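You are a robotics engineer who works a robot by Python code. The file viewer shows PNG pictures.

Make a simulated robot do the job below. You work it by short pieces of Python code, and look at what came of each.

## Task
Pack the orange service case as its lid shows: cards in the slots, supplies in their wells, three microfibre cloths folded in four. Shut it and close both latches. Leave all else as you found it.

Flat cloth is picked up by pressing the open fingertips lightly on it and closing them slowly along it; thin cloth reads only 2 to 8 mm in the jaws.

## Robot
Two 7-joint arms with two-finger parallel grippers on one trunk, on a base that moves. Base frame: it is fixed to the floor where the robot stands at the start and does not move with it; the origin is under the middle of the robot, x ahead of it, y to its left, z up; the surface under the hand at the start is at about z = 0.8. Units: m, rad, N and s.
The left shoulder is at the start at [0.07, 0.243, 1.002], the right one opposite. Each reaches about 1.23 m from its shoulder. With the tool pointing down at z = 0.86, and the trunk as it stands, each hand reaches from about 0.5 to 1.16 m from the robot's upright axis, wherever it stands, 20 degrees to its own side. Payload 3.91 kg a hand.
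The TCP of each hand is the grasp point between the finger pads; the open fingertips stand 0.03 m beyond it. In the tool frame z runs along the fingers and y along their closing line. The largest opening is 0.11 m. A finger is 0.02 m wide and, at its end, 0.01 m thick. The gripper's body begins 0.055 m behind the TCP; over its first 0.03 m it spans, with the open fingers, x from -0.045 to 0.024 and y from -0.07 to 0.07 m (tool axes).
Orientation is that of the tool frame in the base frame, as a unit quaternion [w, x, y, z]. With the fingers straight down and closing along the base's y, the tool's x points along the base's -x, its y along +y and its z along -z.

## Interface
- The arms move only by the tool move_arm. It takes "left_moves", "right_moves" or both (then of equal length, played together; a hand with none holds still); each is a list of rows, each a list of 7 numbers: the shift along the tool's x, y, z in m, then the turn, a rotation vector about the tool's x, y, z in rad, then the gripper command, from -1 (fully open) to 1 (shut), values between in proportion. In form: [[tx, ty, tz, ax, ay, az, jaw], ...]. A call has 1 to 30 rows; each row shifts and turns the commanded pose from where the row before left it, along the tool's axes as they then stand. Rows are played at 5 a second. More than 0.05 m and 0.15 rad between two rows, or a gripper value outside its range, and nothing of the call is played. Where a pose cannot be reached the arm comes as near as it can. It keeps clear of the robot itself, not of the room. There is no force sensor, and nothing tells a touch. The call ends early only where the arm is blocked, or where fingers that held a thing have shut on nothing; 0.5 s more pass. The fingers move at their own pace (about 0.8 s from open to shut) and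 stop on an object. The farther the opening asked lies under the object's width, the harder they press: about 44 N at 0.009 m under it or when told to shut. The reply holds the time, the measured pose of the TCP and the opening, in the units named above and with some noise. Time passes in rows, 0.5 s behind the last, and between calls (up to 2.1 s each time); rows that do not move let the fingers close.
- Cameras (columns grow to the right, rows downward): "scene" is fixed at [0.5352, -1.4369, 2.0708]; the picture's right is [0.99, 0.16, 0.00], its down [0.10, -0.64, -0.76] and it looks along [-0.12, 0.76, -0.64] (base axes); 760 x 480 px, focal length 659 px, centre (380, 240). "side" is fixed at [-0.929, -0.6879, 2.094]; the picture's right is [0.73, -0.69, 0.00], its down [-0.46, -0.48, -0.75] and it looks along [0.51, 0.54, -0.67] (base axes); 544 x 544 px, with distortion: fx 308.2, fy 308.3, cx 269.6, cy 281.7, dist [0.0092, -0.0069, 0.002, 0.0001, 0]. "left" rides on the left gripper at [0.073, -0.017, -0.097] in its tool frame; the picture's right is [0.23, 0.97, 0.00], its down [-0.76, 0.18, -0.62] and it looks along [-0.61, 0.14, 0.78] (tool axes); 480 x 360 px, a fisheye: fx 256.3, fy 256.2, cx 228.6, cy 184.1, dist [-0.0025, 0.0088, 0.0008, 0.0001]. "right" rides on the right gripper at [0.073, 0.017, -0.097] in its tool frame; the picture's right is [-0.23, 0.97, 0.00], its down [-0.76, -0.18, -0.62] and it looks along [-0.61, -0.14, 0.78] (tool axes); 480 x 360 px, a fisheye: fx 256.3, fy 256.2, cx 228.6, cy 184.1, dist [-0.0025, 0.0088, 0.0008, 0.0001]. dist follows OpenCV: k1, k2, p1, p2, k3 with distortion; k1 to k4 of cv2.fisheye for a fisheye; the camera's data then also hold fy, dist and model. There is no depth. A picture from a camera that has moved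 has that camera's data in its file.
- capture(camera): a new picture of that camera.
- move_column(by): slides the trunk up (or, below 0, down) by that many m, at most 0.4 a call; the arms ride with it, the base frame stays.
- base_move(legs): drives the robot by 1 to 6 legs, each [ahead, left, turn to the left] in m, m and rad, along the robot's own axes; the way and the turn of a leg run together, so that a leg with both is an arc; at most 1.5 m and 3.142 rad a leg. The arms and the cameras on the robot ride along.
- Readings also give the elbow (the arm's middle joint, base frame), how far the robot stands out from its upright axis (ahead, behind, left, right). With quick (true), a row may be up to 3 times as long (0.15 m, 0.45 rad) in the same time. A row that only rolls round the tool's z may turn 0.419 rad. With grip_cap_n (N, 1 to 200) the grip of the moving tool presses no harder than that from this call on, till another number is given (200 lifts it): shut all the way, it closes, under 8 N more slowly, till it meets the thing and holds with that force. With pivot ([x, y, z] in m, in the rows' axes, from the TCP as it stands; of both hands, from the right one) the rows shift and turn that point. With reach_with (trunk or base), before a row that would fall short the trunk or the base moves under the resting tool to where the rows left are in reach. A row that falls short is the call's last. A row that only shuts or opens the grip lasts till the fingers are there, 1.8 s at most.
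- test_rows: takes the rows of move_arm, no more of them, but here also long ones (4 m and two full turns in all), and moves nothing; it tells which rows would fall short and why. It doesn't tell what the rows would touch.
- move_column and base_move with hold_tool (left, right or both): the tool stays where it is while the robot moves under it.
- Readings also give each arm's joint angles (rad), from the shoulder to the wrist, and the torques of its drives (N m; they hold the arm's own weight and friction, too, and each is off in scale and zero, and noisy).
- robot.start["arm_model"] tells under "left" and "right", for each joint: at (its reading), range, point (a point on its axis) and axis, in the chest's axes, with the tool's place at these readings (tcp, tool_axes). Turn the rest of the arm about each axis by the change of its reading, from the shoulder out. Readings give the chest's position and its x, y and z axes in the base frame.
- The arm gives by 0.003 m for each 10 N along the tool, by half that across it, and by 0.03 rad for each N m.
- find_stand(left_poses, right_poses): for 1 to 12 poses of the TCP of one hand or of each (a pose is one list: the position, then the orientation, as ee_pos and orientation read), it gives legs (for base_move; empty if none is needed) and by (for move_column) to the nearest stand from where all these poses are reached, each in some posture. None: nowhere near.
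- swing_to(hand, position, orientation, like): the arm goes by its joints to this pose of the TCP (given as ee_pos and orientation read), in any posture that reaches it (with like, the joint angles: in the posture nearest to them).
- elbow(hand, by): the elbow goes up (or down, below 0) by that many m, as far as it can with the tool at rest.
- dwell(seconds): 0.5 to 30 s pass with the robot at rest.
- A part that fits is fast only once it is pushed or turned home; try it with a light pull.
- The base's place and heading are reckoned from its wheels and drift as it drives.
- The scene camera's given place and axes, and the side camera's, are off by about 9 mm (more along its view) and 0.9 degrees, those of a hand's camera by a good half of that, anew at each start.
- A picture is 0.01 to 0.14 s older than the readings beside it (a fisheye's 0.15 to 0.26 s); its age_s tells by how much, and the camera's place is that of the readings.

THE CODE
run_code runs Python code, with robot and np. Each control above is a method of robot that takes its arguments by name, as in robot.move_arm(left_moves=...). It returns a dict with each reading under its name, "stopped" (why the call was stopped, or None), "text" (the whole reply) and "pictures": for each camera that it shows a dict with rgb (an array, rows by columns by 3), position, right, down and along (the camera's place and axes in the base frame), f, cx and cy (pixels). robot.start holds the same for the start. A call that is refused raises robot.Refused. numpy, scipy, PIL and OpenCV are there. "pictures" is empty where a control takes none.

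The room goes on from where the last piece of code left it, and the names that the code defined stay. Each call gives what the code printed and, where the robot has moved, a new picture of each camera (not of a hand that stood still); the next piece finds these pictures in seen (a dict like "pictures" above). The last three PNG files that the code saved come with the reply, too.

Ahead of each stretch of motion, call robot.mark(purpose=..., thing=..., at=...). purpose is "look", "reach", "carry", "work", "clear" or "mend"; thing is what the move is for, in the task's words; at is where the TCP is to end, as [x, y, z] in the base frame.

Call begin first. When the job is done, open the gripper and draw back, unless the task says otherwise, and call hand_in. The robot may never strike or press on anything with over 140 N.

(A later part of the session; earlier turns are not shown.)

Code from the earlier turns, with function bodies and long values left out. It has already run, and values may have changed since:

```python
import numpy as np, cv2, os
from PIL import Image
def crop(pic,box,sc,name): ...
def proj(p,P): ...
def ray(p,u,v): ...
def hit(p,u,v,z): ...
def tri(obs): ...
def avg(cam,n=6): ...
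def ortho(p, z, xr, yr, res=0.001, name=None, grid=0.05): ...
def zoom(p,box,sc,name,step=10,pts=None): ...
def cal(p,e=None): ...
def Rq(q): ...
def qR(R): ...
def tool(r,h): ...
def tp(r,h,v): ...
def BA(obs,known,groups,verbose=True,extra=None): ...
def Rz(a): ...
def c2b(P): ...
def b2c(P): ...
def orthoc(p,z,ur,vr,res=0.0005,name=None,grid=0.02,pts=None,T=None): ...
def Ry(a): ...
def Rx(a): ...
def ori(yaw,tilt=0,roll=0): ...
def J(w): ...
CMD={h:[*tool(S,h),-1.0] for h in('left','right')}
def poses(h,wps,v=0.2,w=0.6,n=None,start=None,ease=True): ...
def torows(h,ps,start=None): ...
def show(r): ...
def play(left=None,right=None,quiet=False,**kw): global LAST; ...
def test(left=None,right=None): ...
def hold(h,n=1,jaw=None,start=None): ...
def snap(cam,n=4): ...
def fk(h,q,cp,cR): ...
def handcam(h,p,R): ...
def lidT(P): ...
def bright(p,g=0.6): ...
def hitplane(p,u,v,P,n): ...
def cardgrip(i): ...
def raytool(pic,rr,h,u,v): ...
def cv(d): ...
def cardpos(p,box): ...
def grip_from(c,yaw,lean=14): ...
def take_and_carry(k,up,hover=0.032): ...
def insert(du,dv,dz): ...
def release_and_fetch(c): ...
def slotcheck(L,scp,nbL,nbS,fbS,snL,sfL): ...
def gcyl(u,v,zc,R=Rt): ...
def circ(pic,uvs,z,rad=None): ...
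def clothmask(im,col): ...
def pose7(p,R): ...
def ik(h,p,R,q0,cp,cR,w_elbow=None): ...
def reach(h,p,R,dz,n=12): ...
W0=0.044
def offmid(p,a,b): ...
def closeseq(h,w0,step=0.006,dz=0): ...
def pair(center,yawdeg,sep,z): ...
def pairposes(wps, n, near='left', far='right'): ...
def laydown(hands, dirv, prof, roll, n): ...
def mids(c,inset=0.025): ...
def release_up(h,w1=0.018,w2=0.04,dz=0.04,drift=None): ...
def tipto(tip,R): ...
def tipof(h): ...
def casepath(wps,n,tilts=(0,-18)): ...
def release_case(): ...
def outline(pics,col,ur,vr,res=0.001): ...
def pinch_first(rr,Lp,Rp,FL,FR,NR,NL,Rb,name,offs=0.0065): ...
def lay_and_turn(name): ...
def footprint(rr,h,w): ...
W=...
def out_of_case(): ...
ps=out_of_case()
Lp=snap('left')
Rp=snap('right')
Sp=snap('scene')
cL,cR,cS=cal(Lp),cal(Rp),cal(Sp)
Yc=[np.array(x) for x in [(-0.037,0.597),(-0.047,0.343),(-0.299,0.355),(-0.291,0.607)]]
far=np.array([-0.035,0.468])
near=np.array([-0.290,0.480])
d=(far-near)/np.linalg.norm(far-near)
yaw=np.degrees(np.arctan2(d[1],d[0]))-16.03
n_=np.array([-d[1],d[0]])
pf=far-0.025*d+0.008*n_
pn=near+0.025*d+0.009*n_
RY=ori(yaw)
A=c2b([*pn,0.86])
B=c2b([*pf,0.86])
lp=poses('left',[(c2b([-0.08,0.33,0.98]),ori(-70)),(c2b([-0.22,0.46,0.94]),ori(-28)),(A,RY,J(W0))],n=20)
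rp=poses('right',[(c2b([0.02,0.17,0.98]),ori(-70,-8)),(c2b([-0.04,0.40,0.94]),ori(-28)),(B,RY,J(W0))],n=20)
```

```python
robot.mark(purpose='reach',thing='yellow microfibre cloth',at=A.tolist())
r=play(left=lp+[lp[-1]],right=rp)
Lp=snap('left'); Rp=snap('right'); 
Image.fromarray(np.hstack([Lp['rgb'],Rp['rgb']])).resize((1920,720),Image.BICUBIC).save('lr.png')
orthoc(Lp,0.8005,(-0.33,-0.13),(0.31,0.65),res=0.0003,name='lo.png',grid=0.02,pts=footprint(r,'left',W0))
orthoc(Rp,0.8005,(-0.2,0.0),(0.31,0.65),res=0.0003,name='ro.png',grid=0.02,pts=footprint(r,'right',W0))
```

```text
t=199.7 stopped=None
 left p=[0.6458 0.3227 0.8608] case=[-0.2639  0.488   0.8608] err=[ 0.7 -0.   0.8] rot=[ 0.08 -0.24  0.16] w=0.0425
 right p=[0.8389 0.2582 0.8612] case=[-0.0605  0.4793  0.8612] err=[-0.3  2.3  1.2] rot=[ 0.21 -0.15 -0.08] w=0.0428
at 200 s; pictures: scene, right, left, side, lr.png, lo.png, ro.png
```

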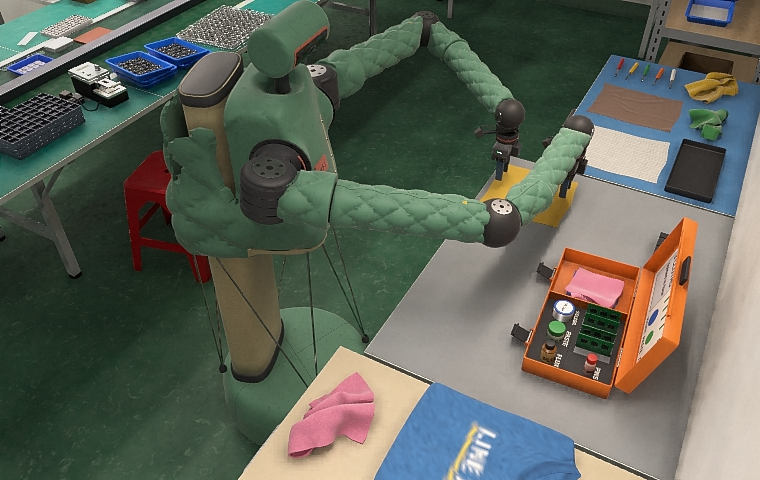

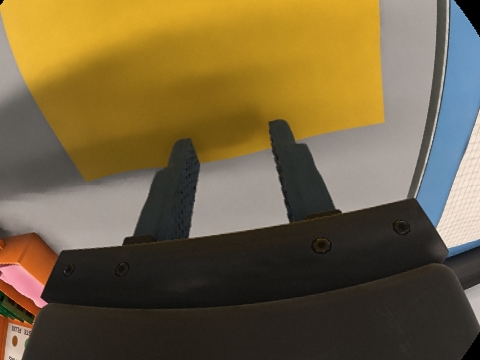

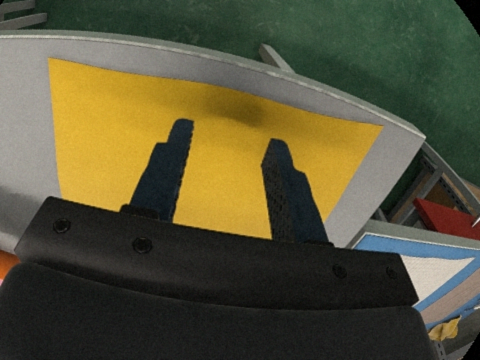

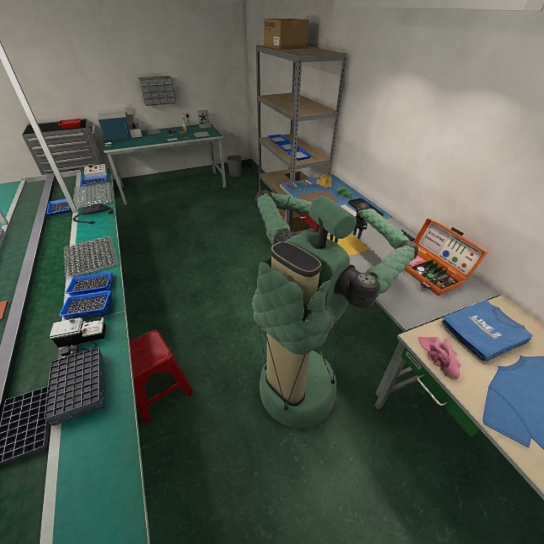

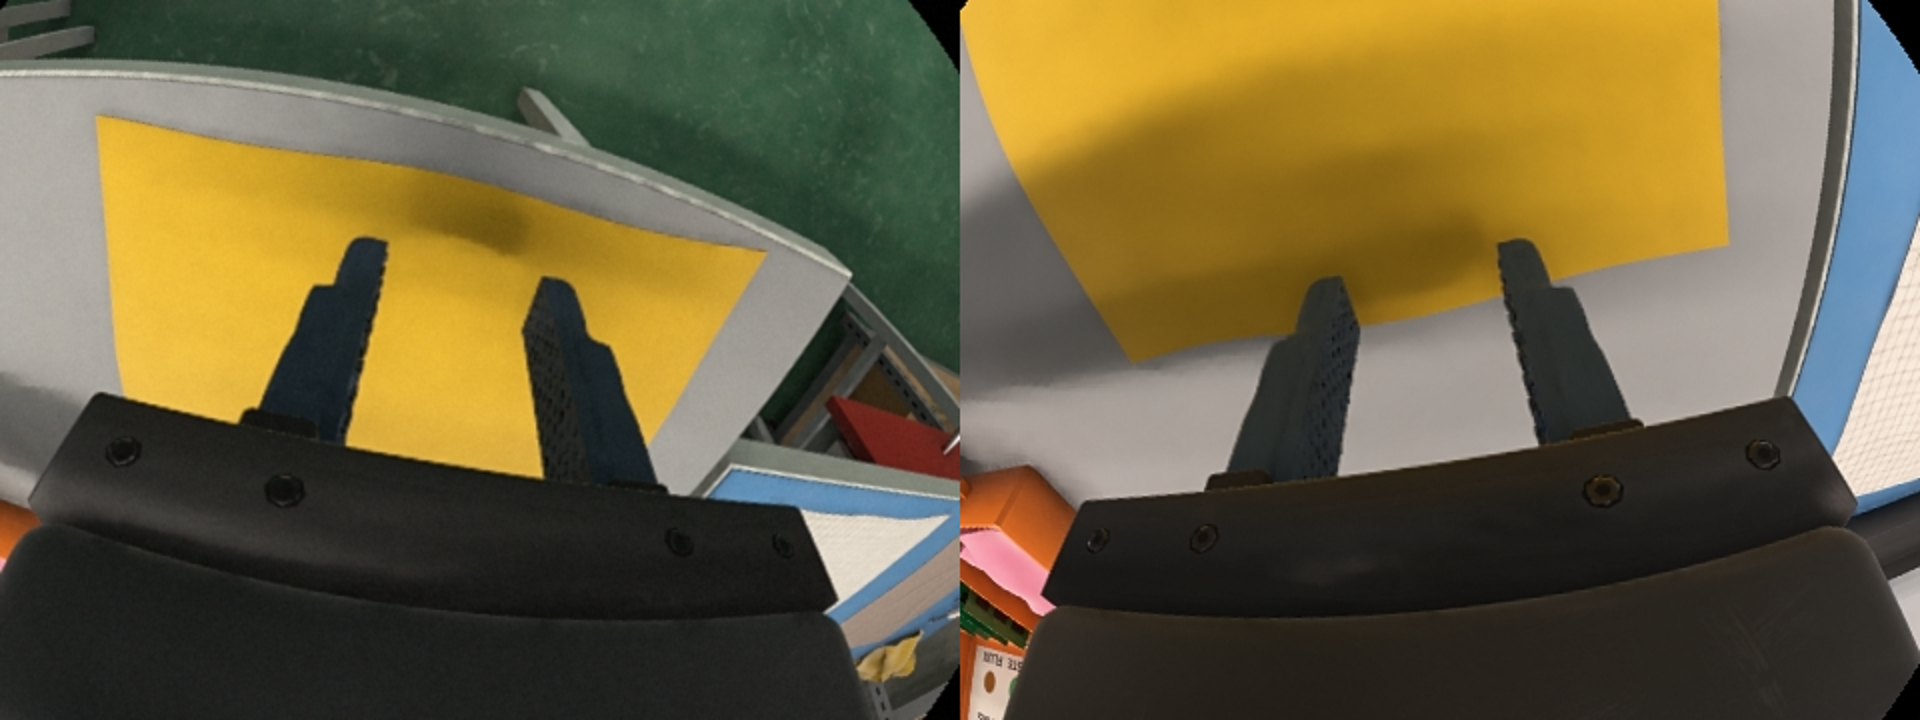

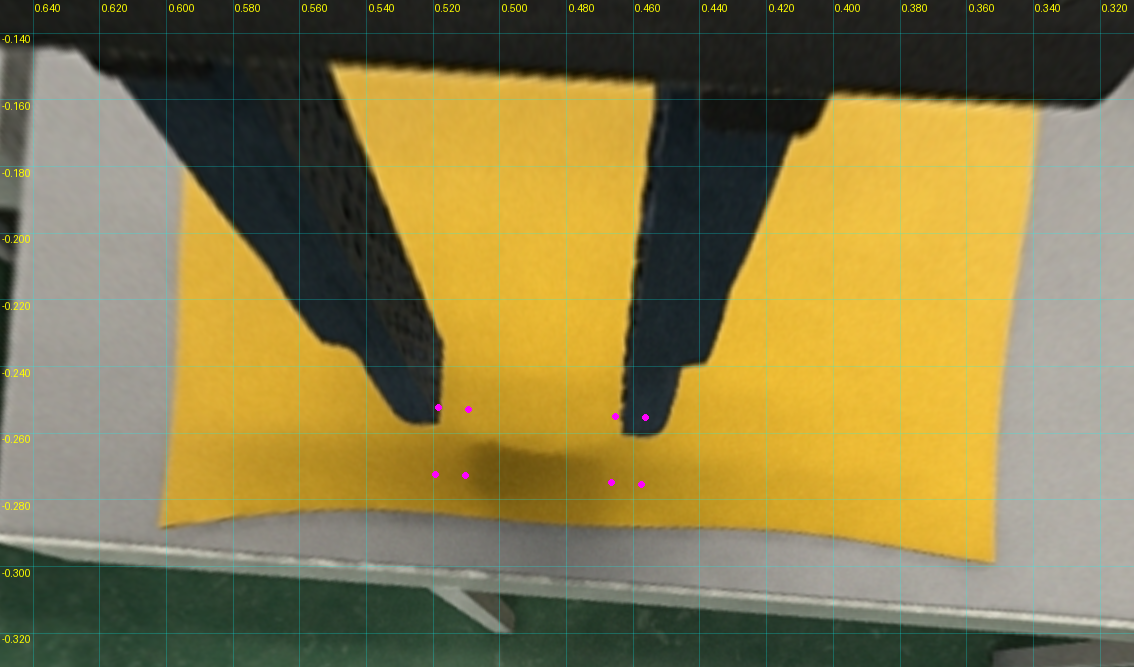

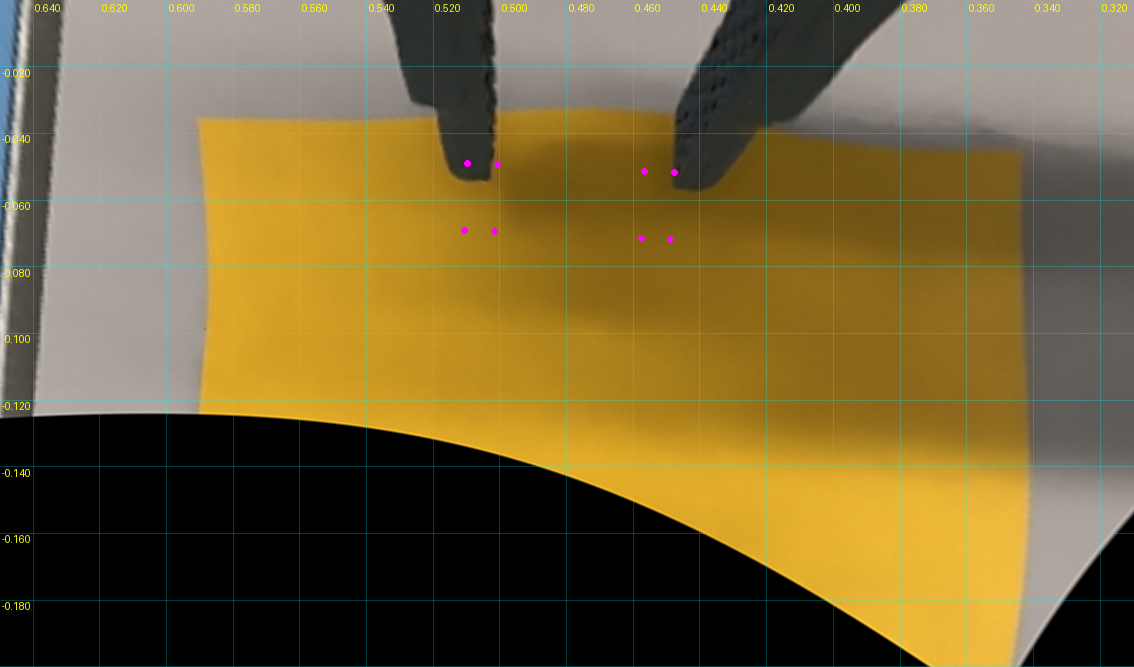

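```python
A=CMD['left'][0]+c2b([-0.262,0.4826,0])-np.array(r['left_ee_pos']); B=CMD['right'][0]+c2b([-0.058,0.4738,0])-np.array(r['right_ee_pos']); A[2]=0.8277; B[2]=0.8272
print(b2c(A),b2c(B))
robot.mark(purpose='reach',thing='yellow microfibre cloth',at=A.tolist())
r=play(left=poses('left',[(A,)],n=4),right=poses('right',[(B,)],n=4))
ez=[r[h+'_ee_pos'][2]-CMD[h][0][2] for h in('left','right')]; print(ez)
if min(ez)>0.0026:
    robot.mark(purpose='work',thing='yellow microfibre cloth (first fold)',at=A.tolist())
    r=play(left=closeseq('left',W0),right=closeseq('right',W0),grip_cap_n=30)
Lp=snap('left'); Rp=snap('right'); 
Image.fromarray(np.hstack([Lp['rgb'],Rp['rgb']])).resize((1920,720),Image.BICUBIC).save('lr.png')
```

```text
[-0.2627  0.4824  0.8277] [-0.0571  0.4716  0.8272]
t=200.9 stopped=None
 left p=[0.6457 0.3179 0.8315] case=[-0.2627  0.4834  0.8315] err=[0.3 0.9 3.8] rot=[-0.02 -0.11  0.16] w=0.0425
 right p=[0.8394 0.252  0.8315] case=[-0.0583  0.4735  0.8315] err=[-0.7  2.1  4.3] rot=[ 0.08 -0.24 -0.08] w=0.0428
[np.float64(0.0038000000000000256), np.float64(0.0042999999999999705)]
t=208.9 stopped=None
 left p=[0.6463 0.3171 0.8314] case=[-0.2619  0.4828  0.8314] err=[0.9 0.1 3.7] rot=[ 0.06  0.34 -0.08] w=0.0007
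 right p=[0.8398 0.2517 0.8315] case=[-0.0579  0.4733  0.8315] err=[-0.3  1.8  4.3] rot=[ 0.19 -0.26 -0.2 ] w=0.0000
at 209 s; pictures: scene, right, left, side, lr.png
```

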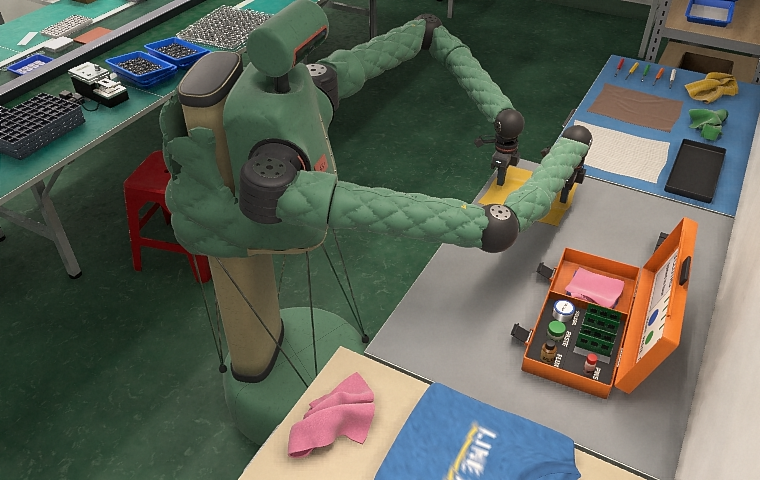

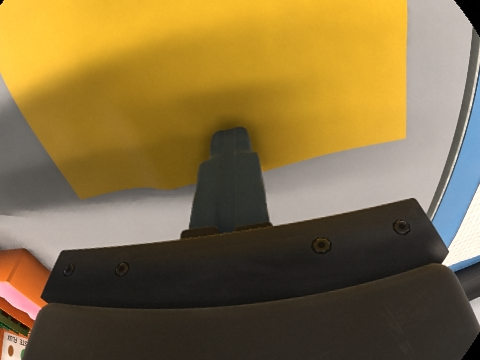

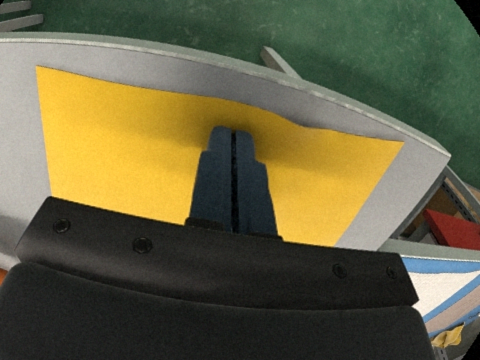

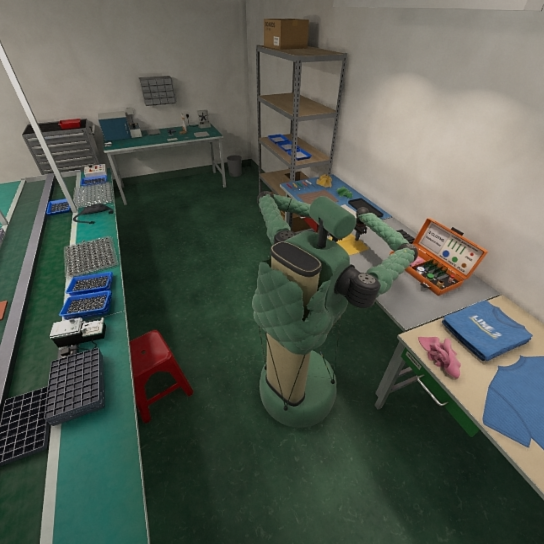

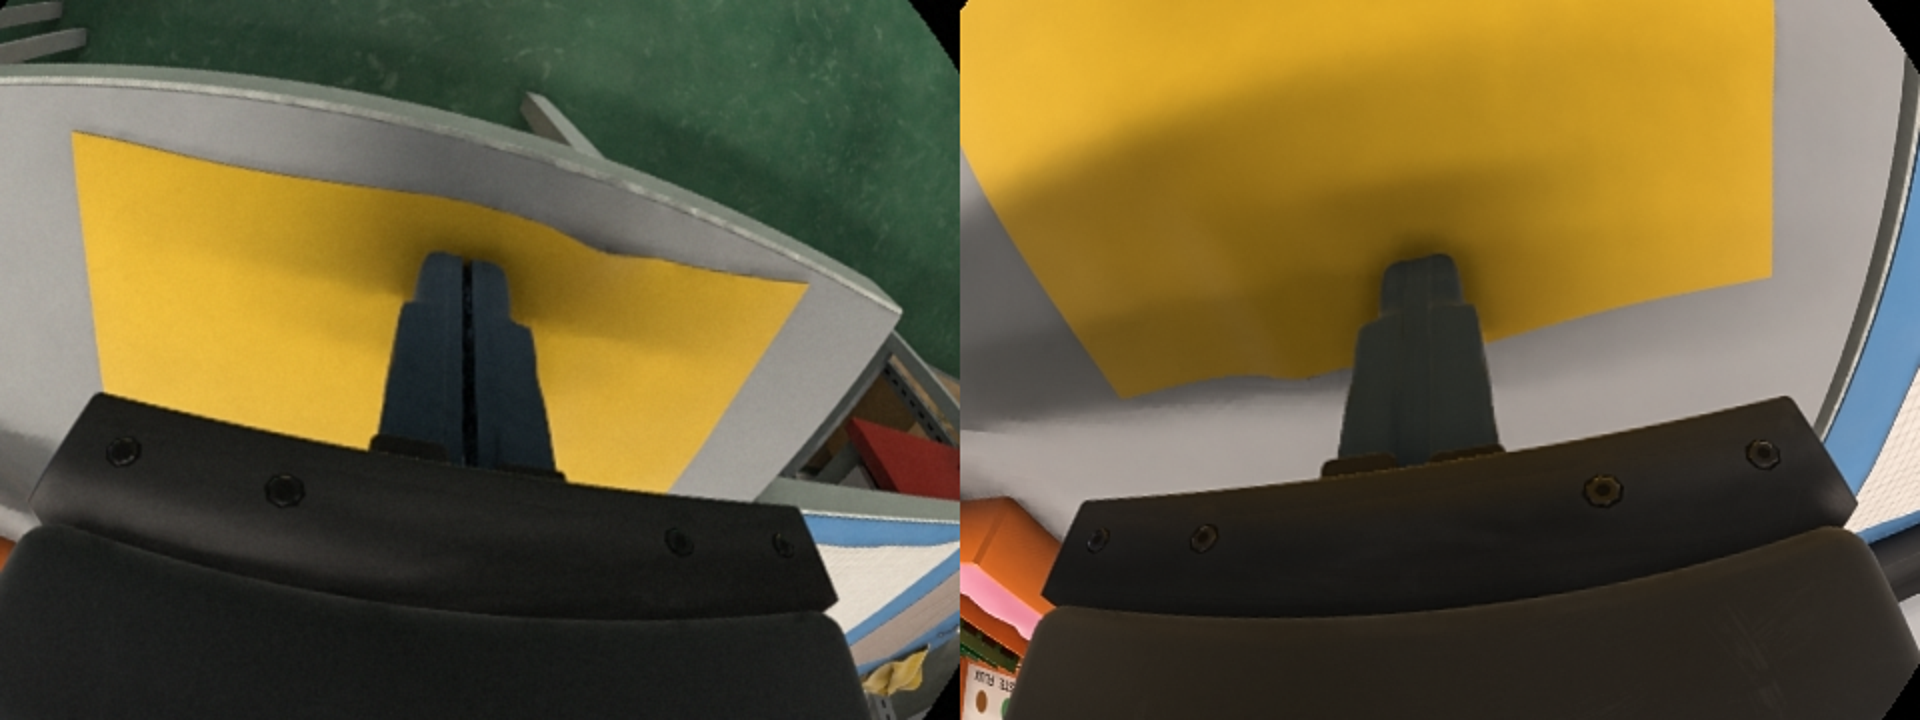

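```python
orthoc(Lp,0.8005,(-0.33,-0.13),(0.31,0.65),res=0.0003,name='lo.png',grid=0.02,pts=[(-0.288,0.602),(-0.299,0.3515)])
orthoc(Rp,0.8005,(-0.2,0.0),(0.31,0.65),res=0.0003,name='ro.png',grid=0.02,pts=[(-0.0355,0.5905),(-0.045,0.343)])
print(r['text'])
Image.fromarray(np.hstack([np.array(Image.fromarray(Lp['rgb']).crop((170,90,300,200)).resize((910,770),Image.BICUBIC)),np.array(Image.fromarray(Rp['rgb']).crop((170,90,300,200)).resize((910,770),Image.BICUBIC))])).point(lambda x:min(255,int(x*1.7))).save('z.png')
```

```text
time_s: 208.9
left_ee_pos: [0.6463, 0.3171, 0.8314]
left_orientation: [-0.003, 0.162, 0.987, 0.0]
left_grip_width: 0.0007
left_joint angles: [1.587, 1.101, -1.792, 2.107, 1.464, -1.391, 0.686]
left_joint torques: [30.05, -2.49, 16.97, 1.14, 0.34, -0.11, 0.0]
left_elbow: [0.347, 0.709, 1.123]
right_ee_pos: [0.8398, 0.2517, 0.8315]
right_orientation: [0.002, 0.161, 0.987, -0.002]
right_grip_width: 0.0
right_joint angles: [1.41, -0.014, -1.515, 1.166, -1.754, 1.555, -1.642]
right_joint torques: [49.53, -0.25, 11.69, 3.12, 0.02, 0.14, 0.11]
right_elbow: [0.604, -0.198, 1.043]
left joints allow a turn about the tool's z of: [3.665, -2.269]
right joints allow a turn about the tool's z of: [5.061, -1.222]
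trunk travel left (down, up): [-0.572, 0.368]
robot x, y, heading: [-0.0049, 0.0035, -0.004]
stands out: [0.89, 0.27, 0.8, 0.31]
chest position: [0.0103, 0.0047, 1.1264]
chest axes: [[1.0, 0.0, -0.0091], [0.0, 1.0, -0.0042], [0.0091, 0.0042, 0.9999]]
at 209 s; pictures: lo.png, ro.png, z.png
```

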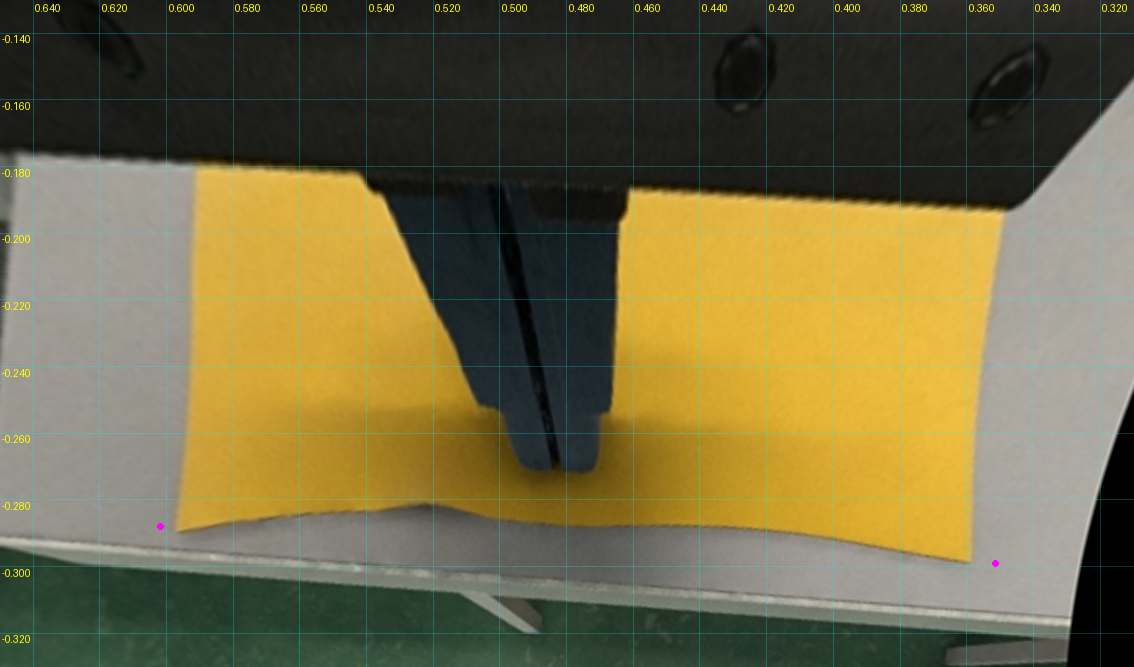

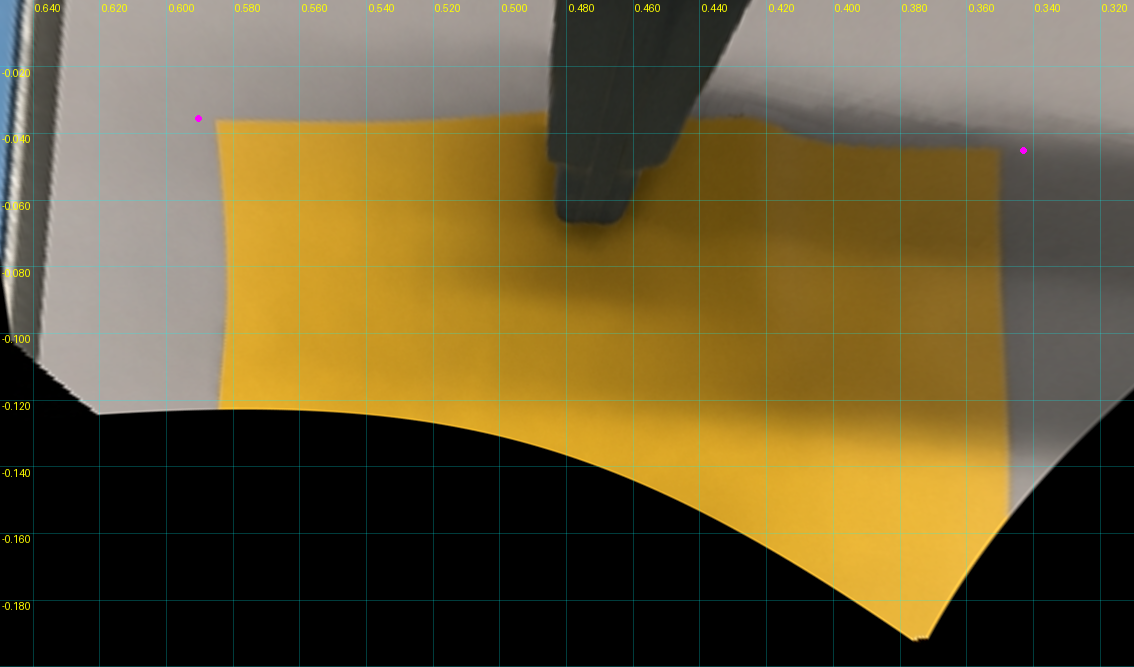

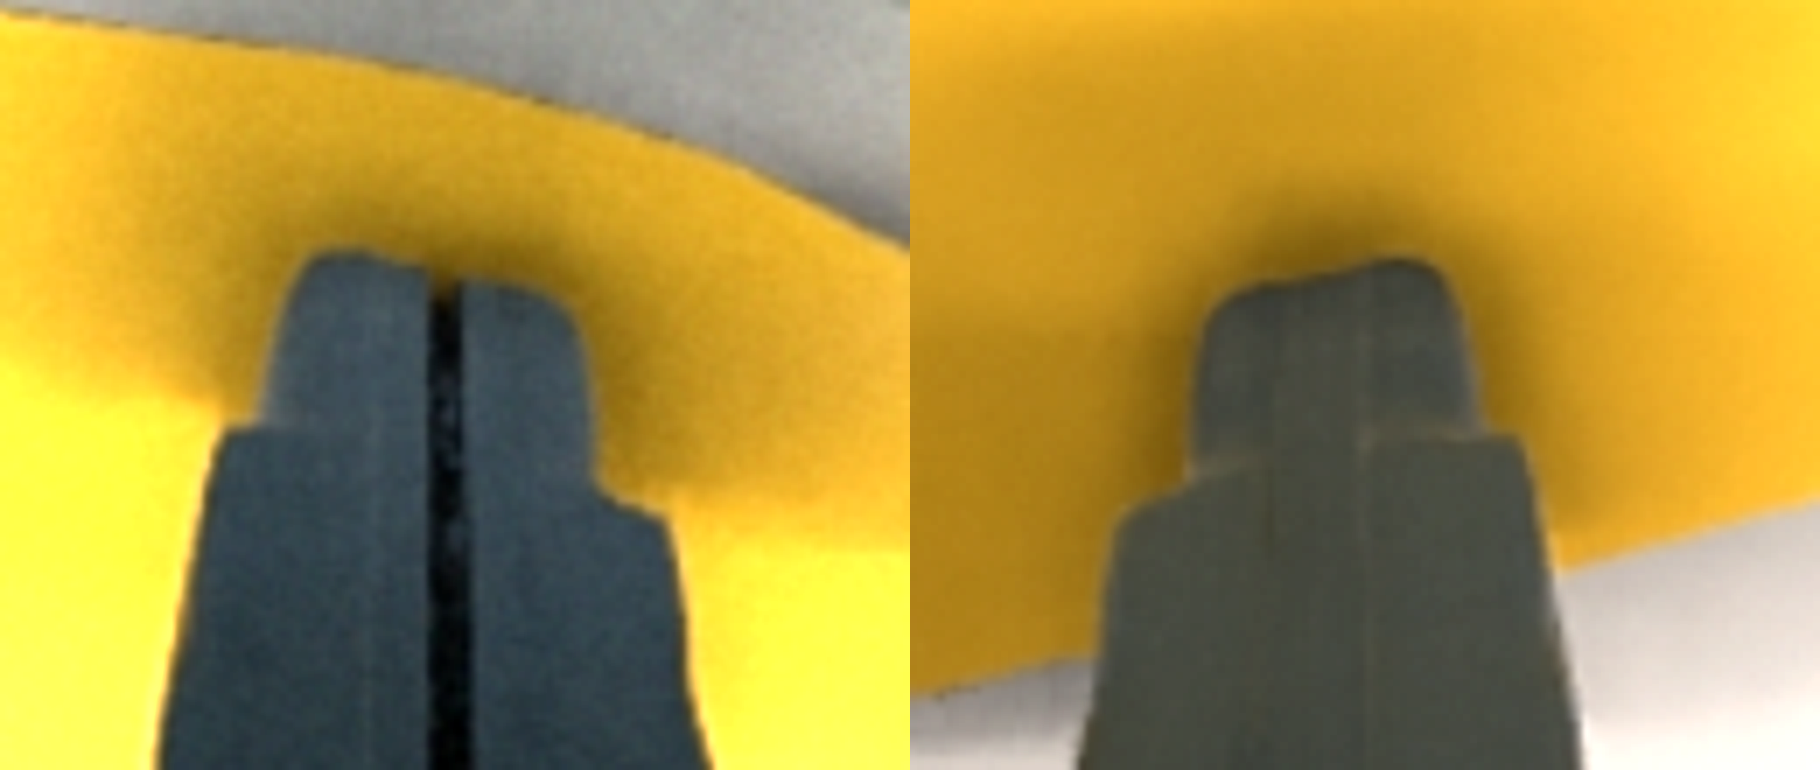

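```python
W1=0.054
def reopen(h,w,dz=0.012):
    p,R,_=CMD[h]
    return [(p+[0,0,0.004],R,J(0.012)),(p+[0,0,0.009],R,J(0.025)),(p+[0,0,dz],R,J(w)),(p+[0,0,dz],R,J(w))]
robot.mark(purpose='mend',thing='yellow microfibre cloth',at=(CMD['left'][0]+[0,0,0.012]).tolist())
r=play(left=reopen('left',W1),right=reopen('right',W1))
print(r['left_joint torques'],r['right_joint torques'])
Lp=snap('left'); Rp=snap('right'); Sp=snap('scene')
orthoc(Lp,0.8005,(-0.33,-0.13),(0.31,0.65),res=0.0003,name='lo.png',grid=0.02,pts=[(-0.288,0.602),(-0.299,0.3515)])
orthoc(Rp,0.8005,(-0.2,0.0),(0.31,0.65),res=0.0003,name='ro.png',grid=0.02,pts=[(-0.0355,0.5905),(-0.045,0.343)])
zoom(Sp,(460,140,600,240),8,'s.png')
```

```text
t=210.1 stopped=None
 left p=[0.6462 0.3174 0.841 ] case=[-0.2621  0.483   0.841 ] err=[0.8 0.4 1.3] rot=[ 0.    0.   -0.08] w=0.0540
 right p=[0.8399 0.2522 0.8412] case=[-0.0579  0.4738  0.8412] err=[-0.2  2.3  2. ] rot=[ 0.32 -0.17 -0.2 ] w=0.0540
[35.91, -0.74, 21.01, 2.19, 0.2, -0.16, 0.09] [54.42, -0.18, 14.93, 3.89, -0.24, -0.22, 0.11]
at 210 s; pictures: scene, right, left, side, lo.png, ro.png, s.png
```

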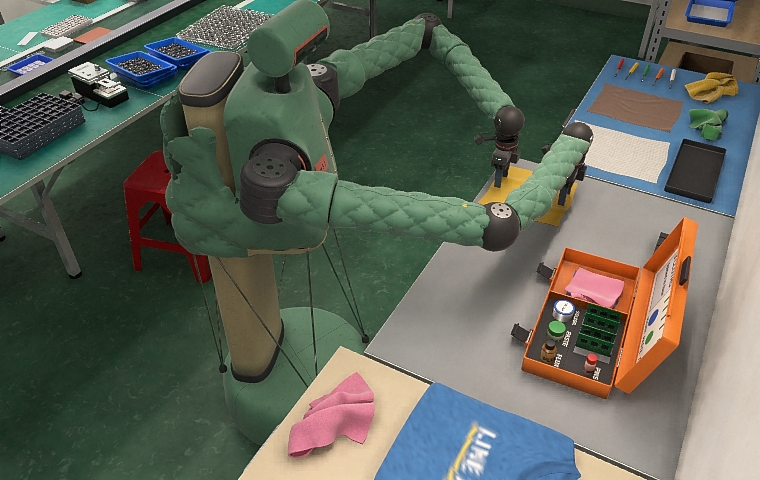

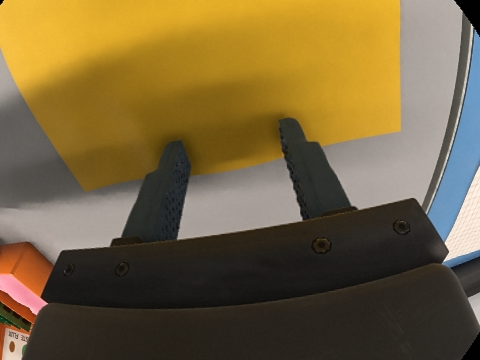

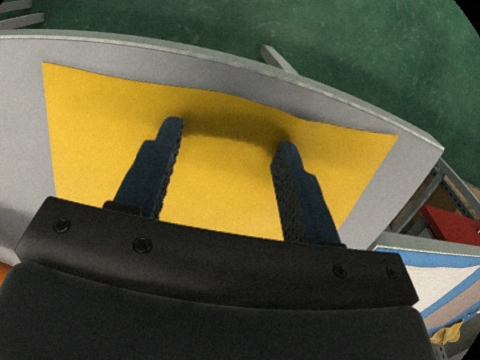

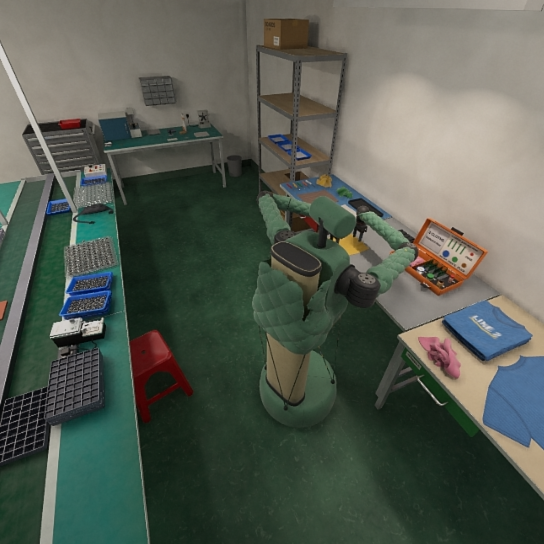

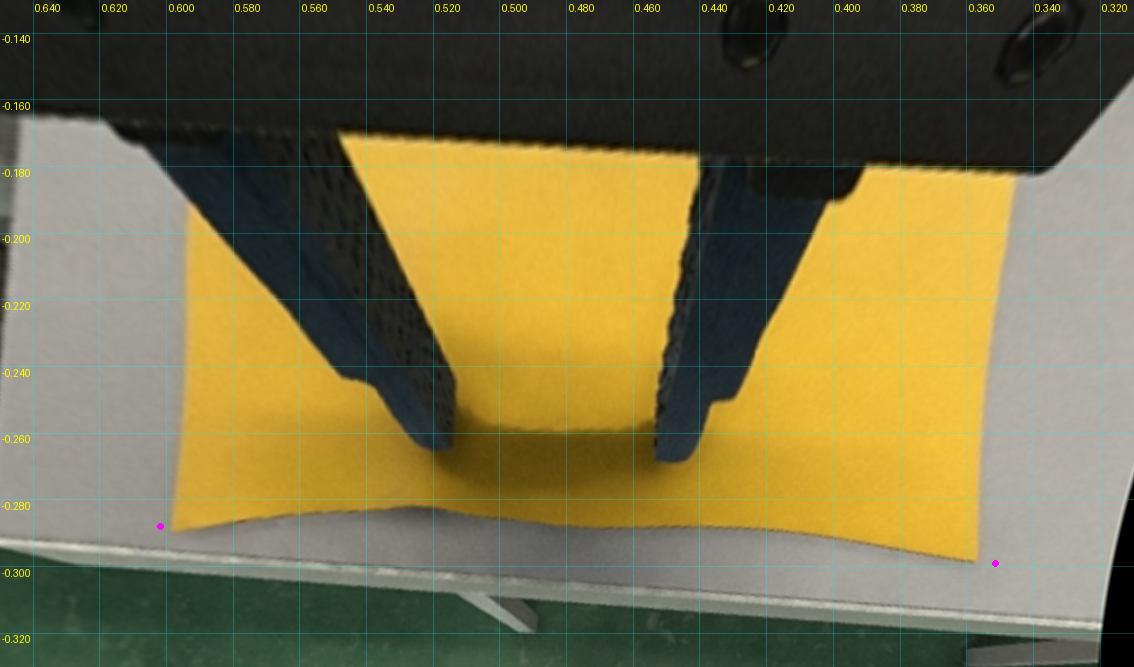

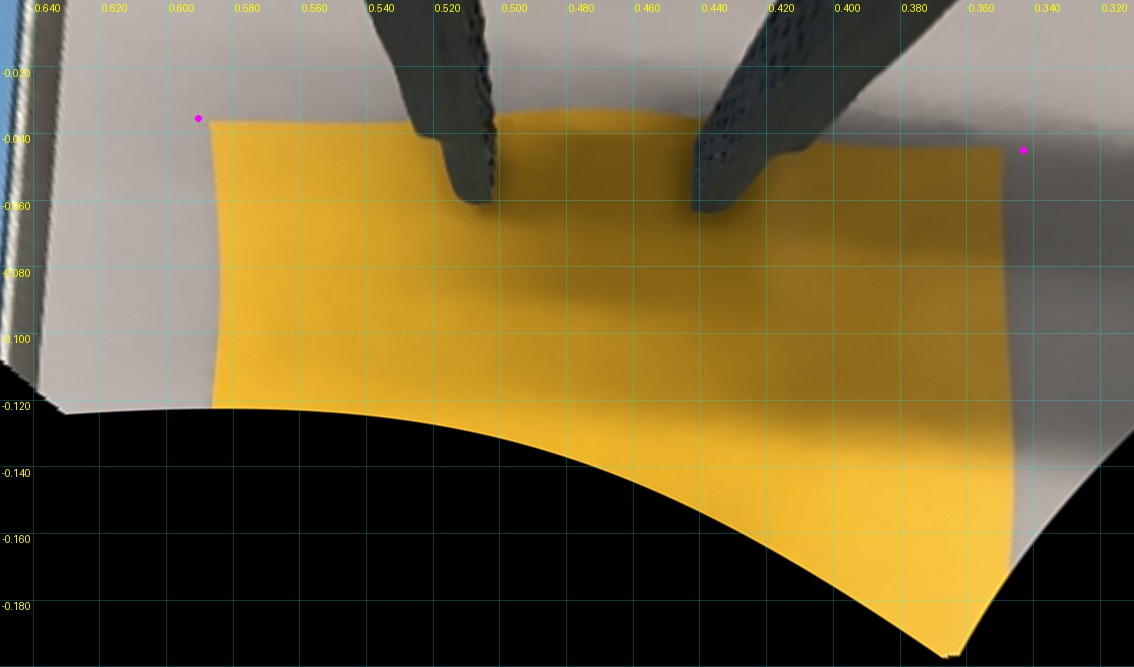

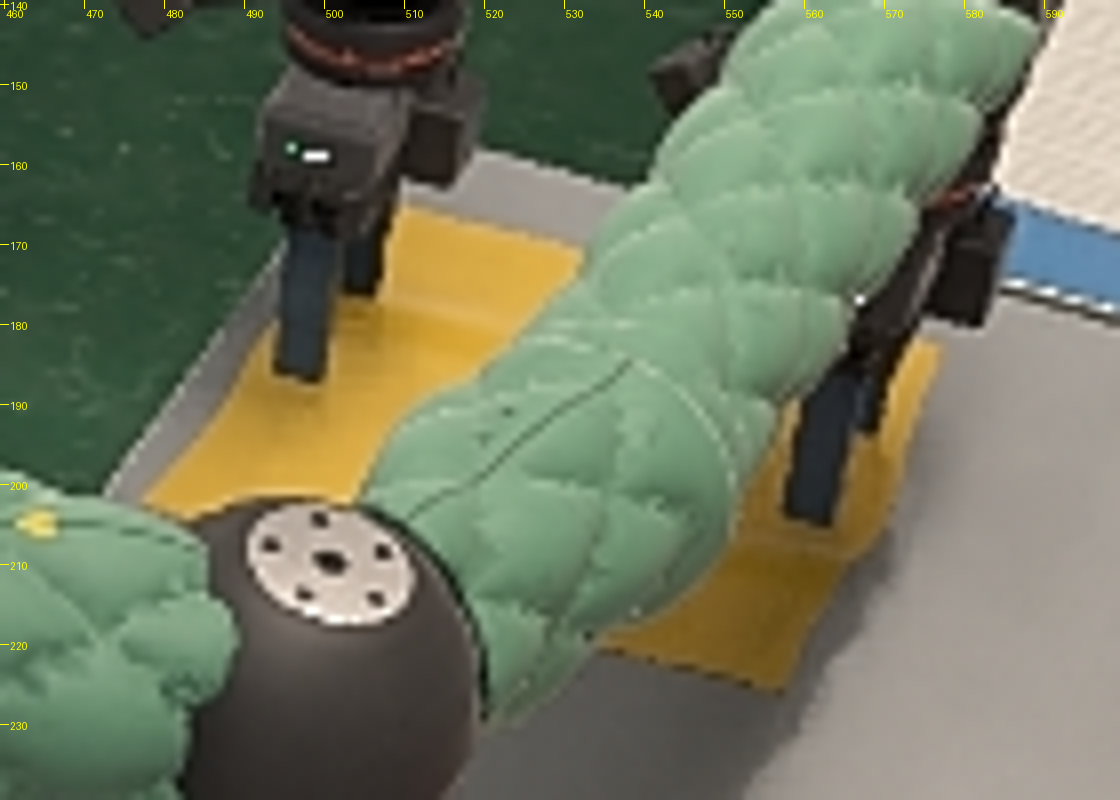

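```python
W1=0.06
A=CMD['left'][0]+cv([0,0.002,0]); A[2]=0.8288; B=CMD['right'][0].copy(); B[2]=0.8276
robot.mark(purpose='mend',thing='yellow microfibre cloth',at=A.tolist())
lp=poses('left',[(A+[0,0,0.006],None,J(W1)),(A,)],n=4); rp=poses('right',[(B+[0,0,0.006],None,J(W1)),(B,)],n=4)
ws=[0.056,0.052,0.048,0.044,0.040,0.036,0.032]
lp+=[lp[-1]]+[(A,RY,J(w)) for w in ws]; rp+=[rp[-1]]+[(B,RY,J(w)) for w in ws]
r=play(left=lp,right=rp,grip_cap_n=30)
print(r['left_joint torques'],r['right_joint torques'])
Lp=snap('left'); Rp=snap('right'); Sp=snap('scene')
orthoc(Lp,0.8005,(-0.33,-0.13),(0.31,0.65),res=0.0003,name='lo.png',grid=0.02,pts=[(-0.288,0.602),(-0.299,0.3515)])
orthoc(Rp,0.8005,(-0.2,0.0),(0.31,0.65),res=0.0003,name='ro.png',grid=0.02,pts=[(-0.0355,0.5905),(-0.045,0.343)])
zoom(Sp,(460,140,600,240),8,'s.png')
```

```text
t=223.5 stopped=None
 left p=[0.6472 0.3192 0.8315] case=[-0.2616  0.485   0.8315] err=[1.2 0.3 2.7] rot=[ 0.11 -0.02  0.03] w=0.0320
 right p=[0.8398 0.2518 0.8316] case=[-0.0579  0.4734  0.8316] err=[-0.3  1.9  4. ] rot=[ 0.15 -0.49  0.16] w=0.0324
[32.38, -1.54, 19.98, 1.15, 0.07, -0.22, -0.33] [52.09, -0.16, 13.34, 2.92, -0.35, -0.28, 0.16]
at 224 s; pictures: scene, right, left, side, lo.png, ro.png, s.png
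```

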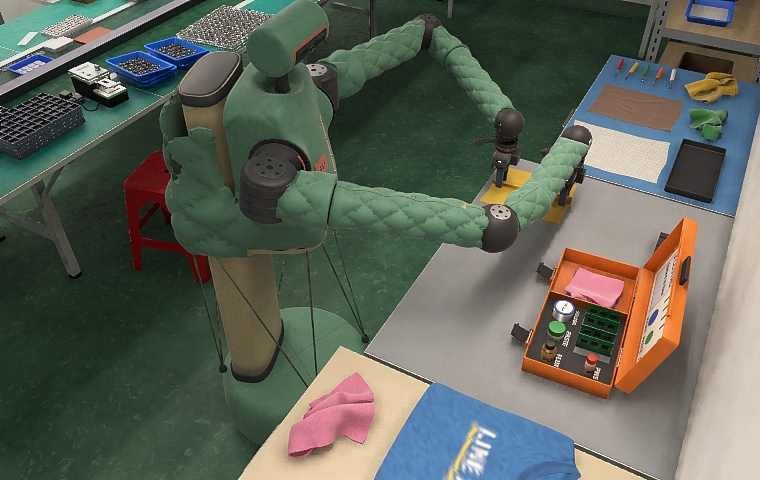

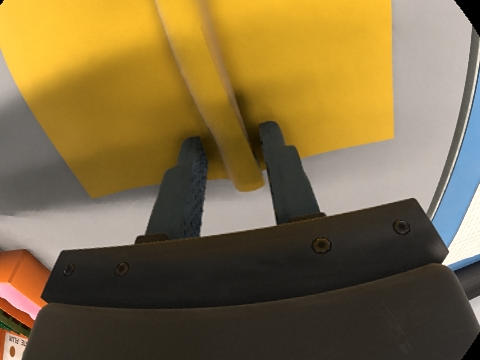

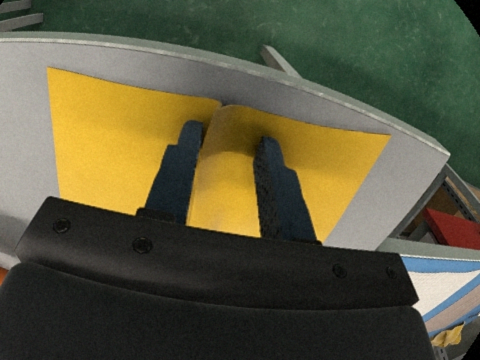

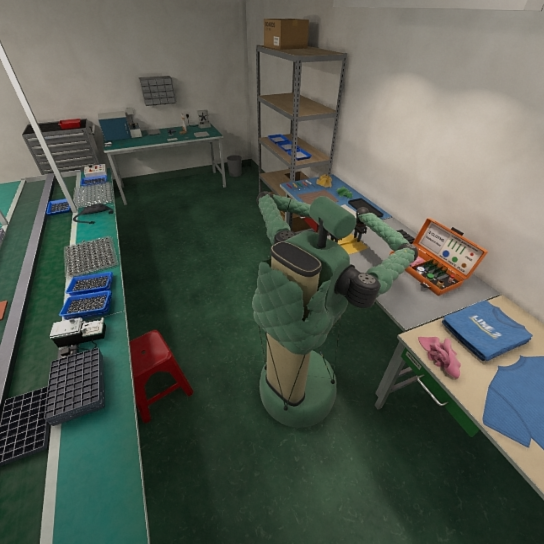

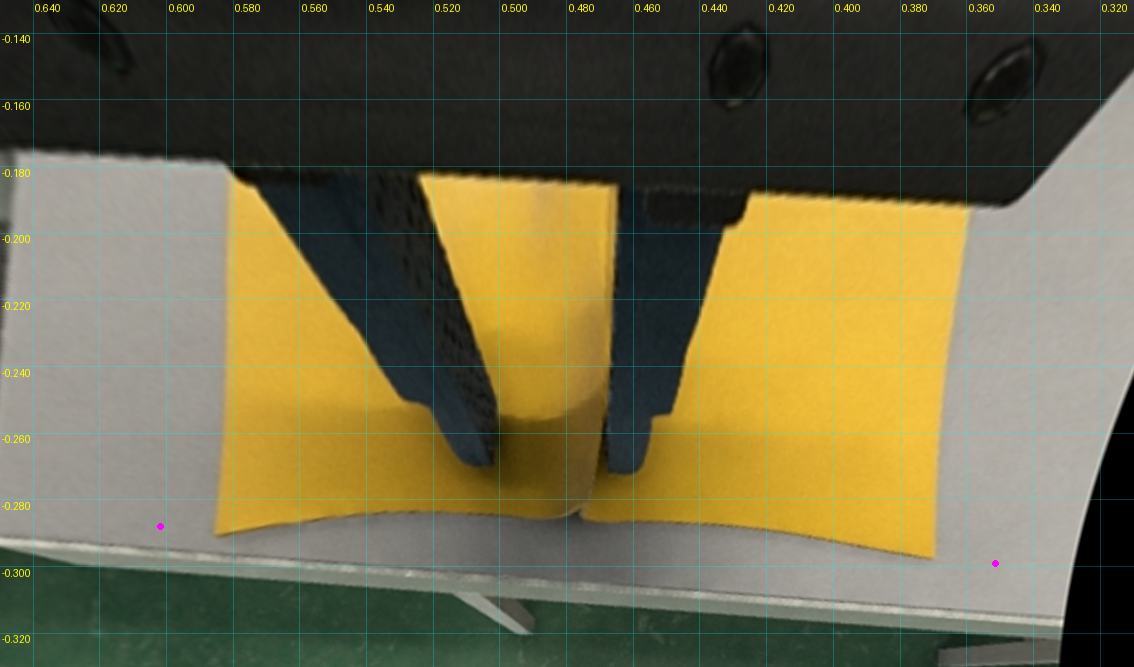

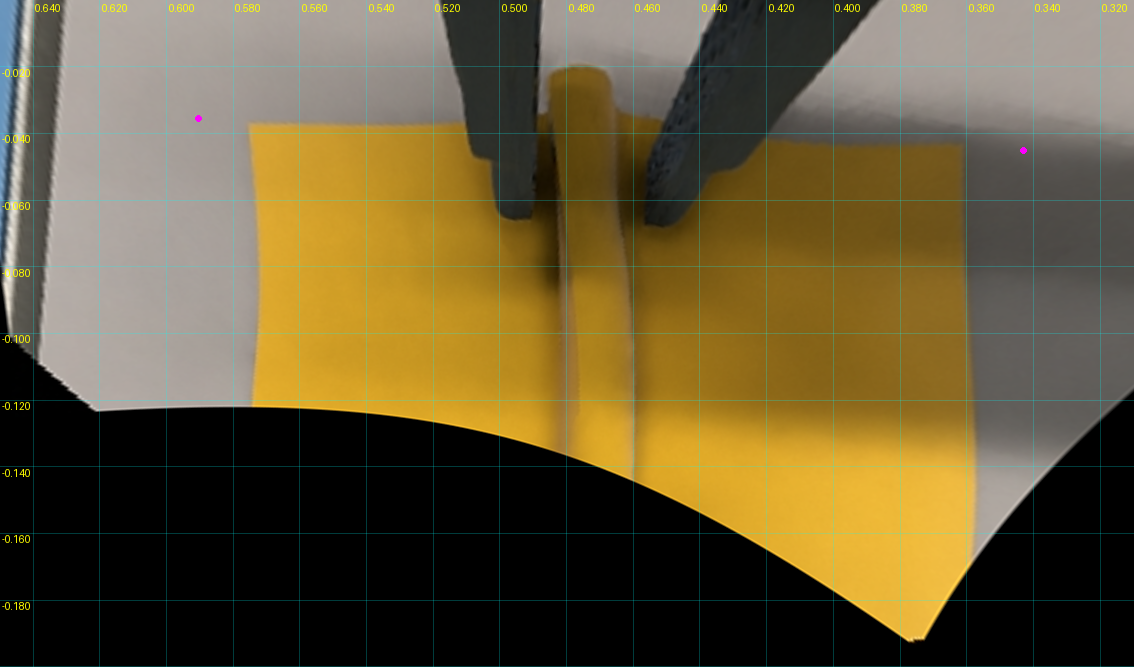

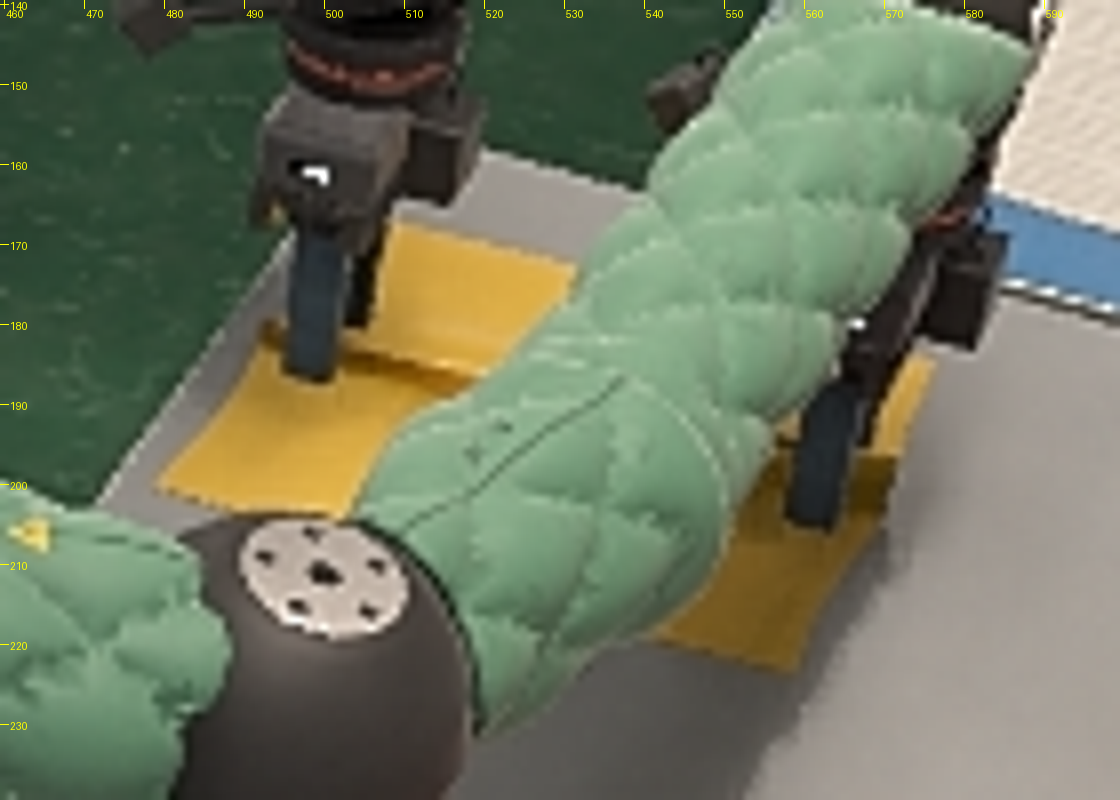

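```python
robot.mark(purpose='work',thing='yellow microfibre cloth (first fold)',at=CMD['left'][0].tolist())
def close2(h,ws,dz=0.0):
    p,R,_=CMD[h]; return [(p+[0,0,dz*(i+1)/len(ws)],R,J(w)) for i,w in enumerate(ws)]
ws=[0.025,0.018,0.011,0]
r=play(left=close2('left',ws,0.0),right=close2('right',ws,0.0),grip_cap_n=30)
Lp=snap('left'); Rp=snap('right'); Sp=snap('scene')
orthoc(Lp,0.8005,(-0.33,-0.13),(0.31,0.65),res=0.0003,name='lo.png',grid=0.02,pts=[(-0.288,0.602),(-0.299,0.3515)])
orthoc(Rp,0.8005,(-0.2,0.0),(0.31,0.65),res=0.0003,name='ro.png',grid=0.02,pts=[(-0.0355,0.5905),(-0.045,0.343)])
```

```text
t=225.7 stopped=None
 left p=[0.6473 0.3189 0.8317] case=[-0.2614  0.4848  0.8317] err=[ 1.3 -0.   2.9] rot=[ 0.32 -0.17  0.16] w=0.0022
 right p=[0.8396 0.2519 0.8316] case=[-0.0581  0.4735  0.8316] err=[-0.5  2.   4. ] rot=[ 0.21 -0.15  0.03] w=0.0115
at 226 s; pictures: scene, right, left, side, lo.png, ro.png
```

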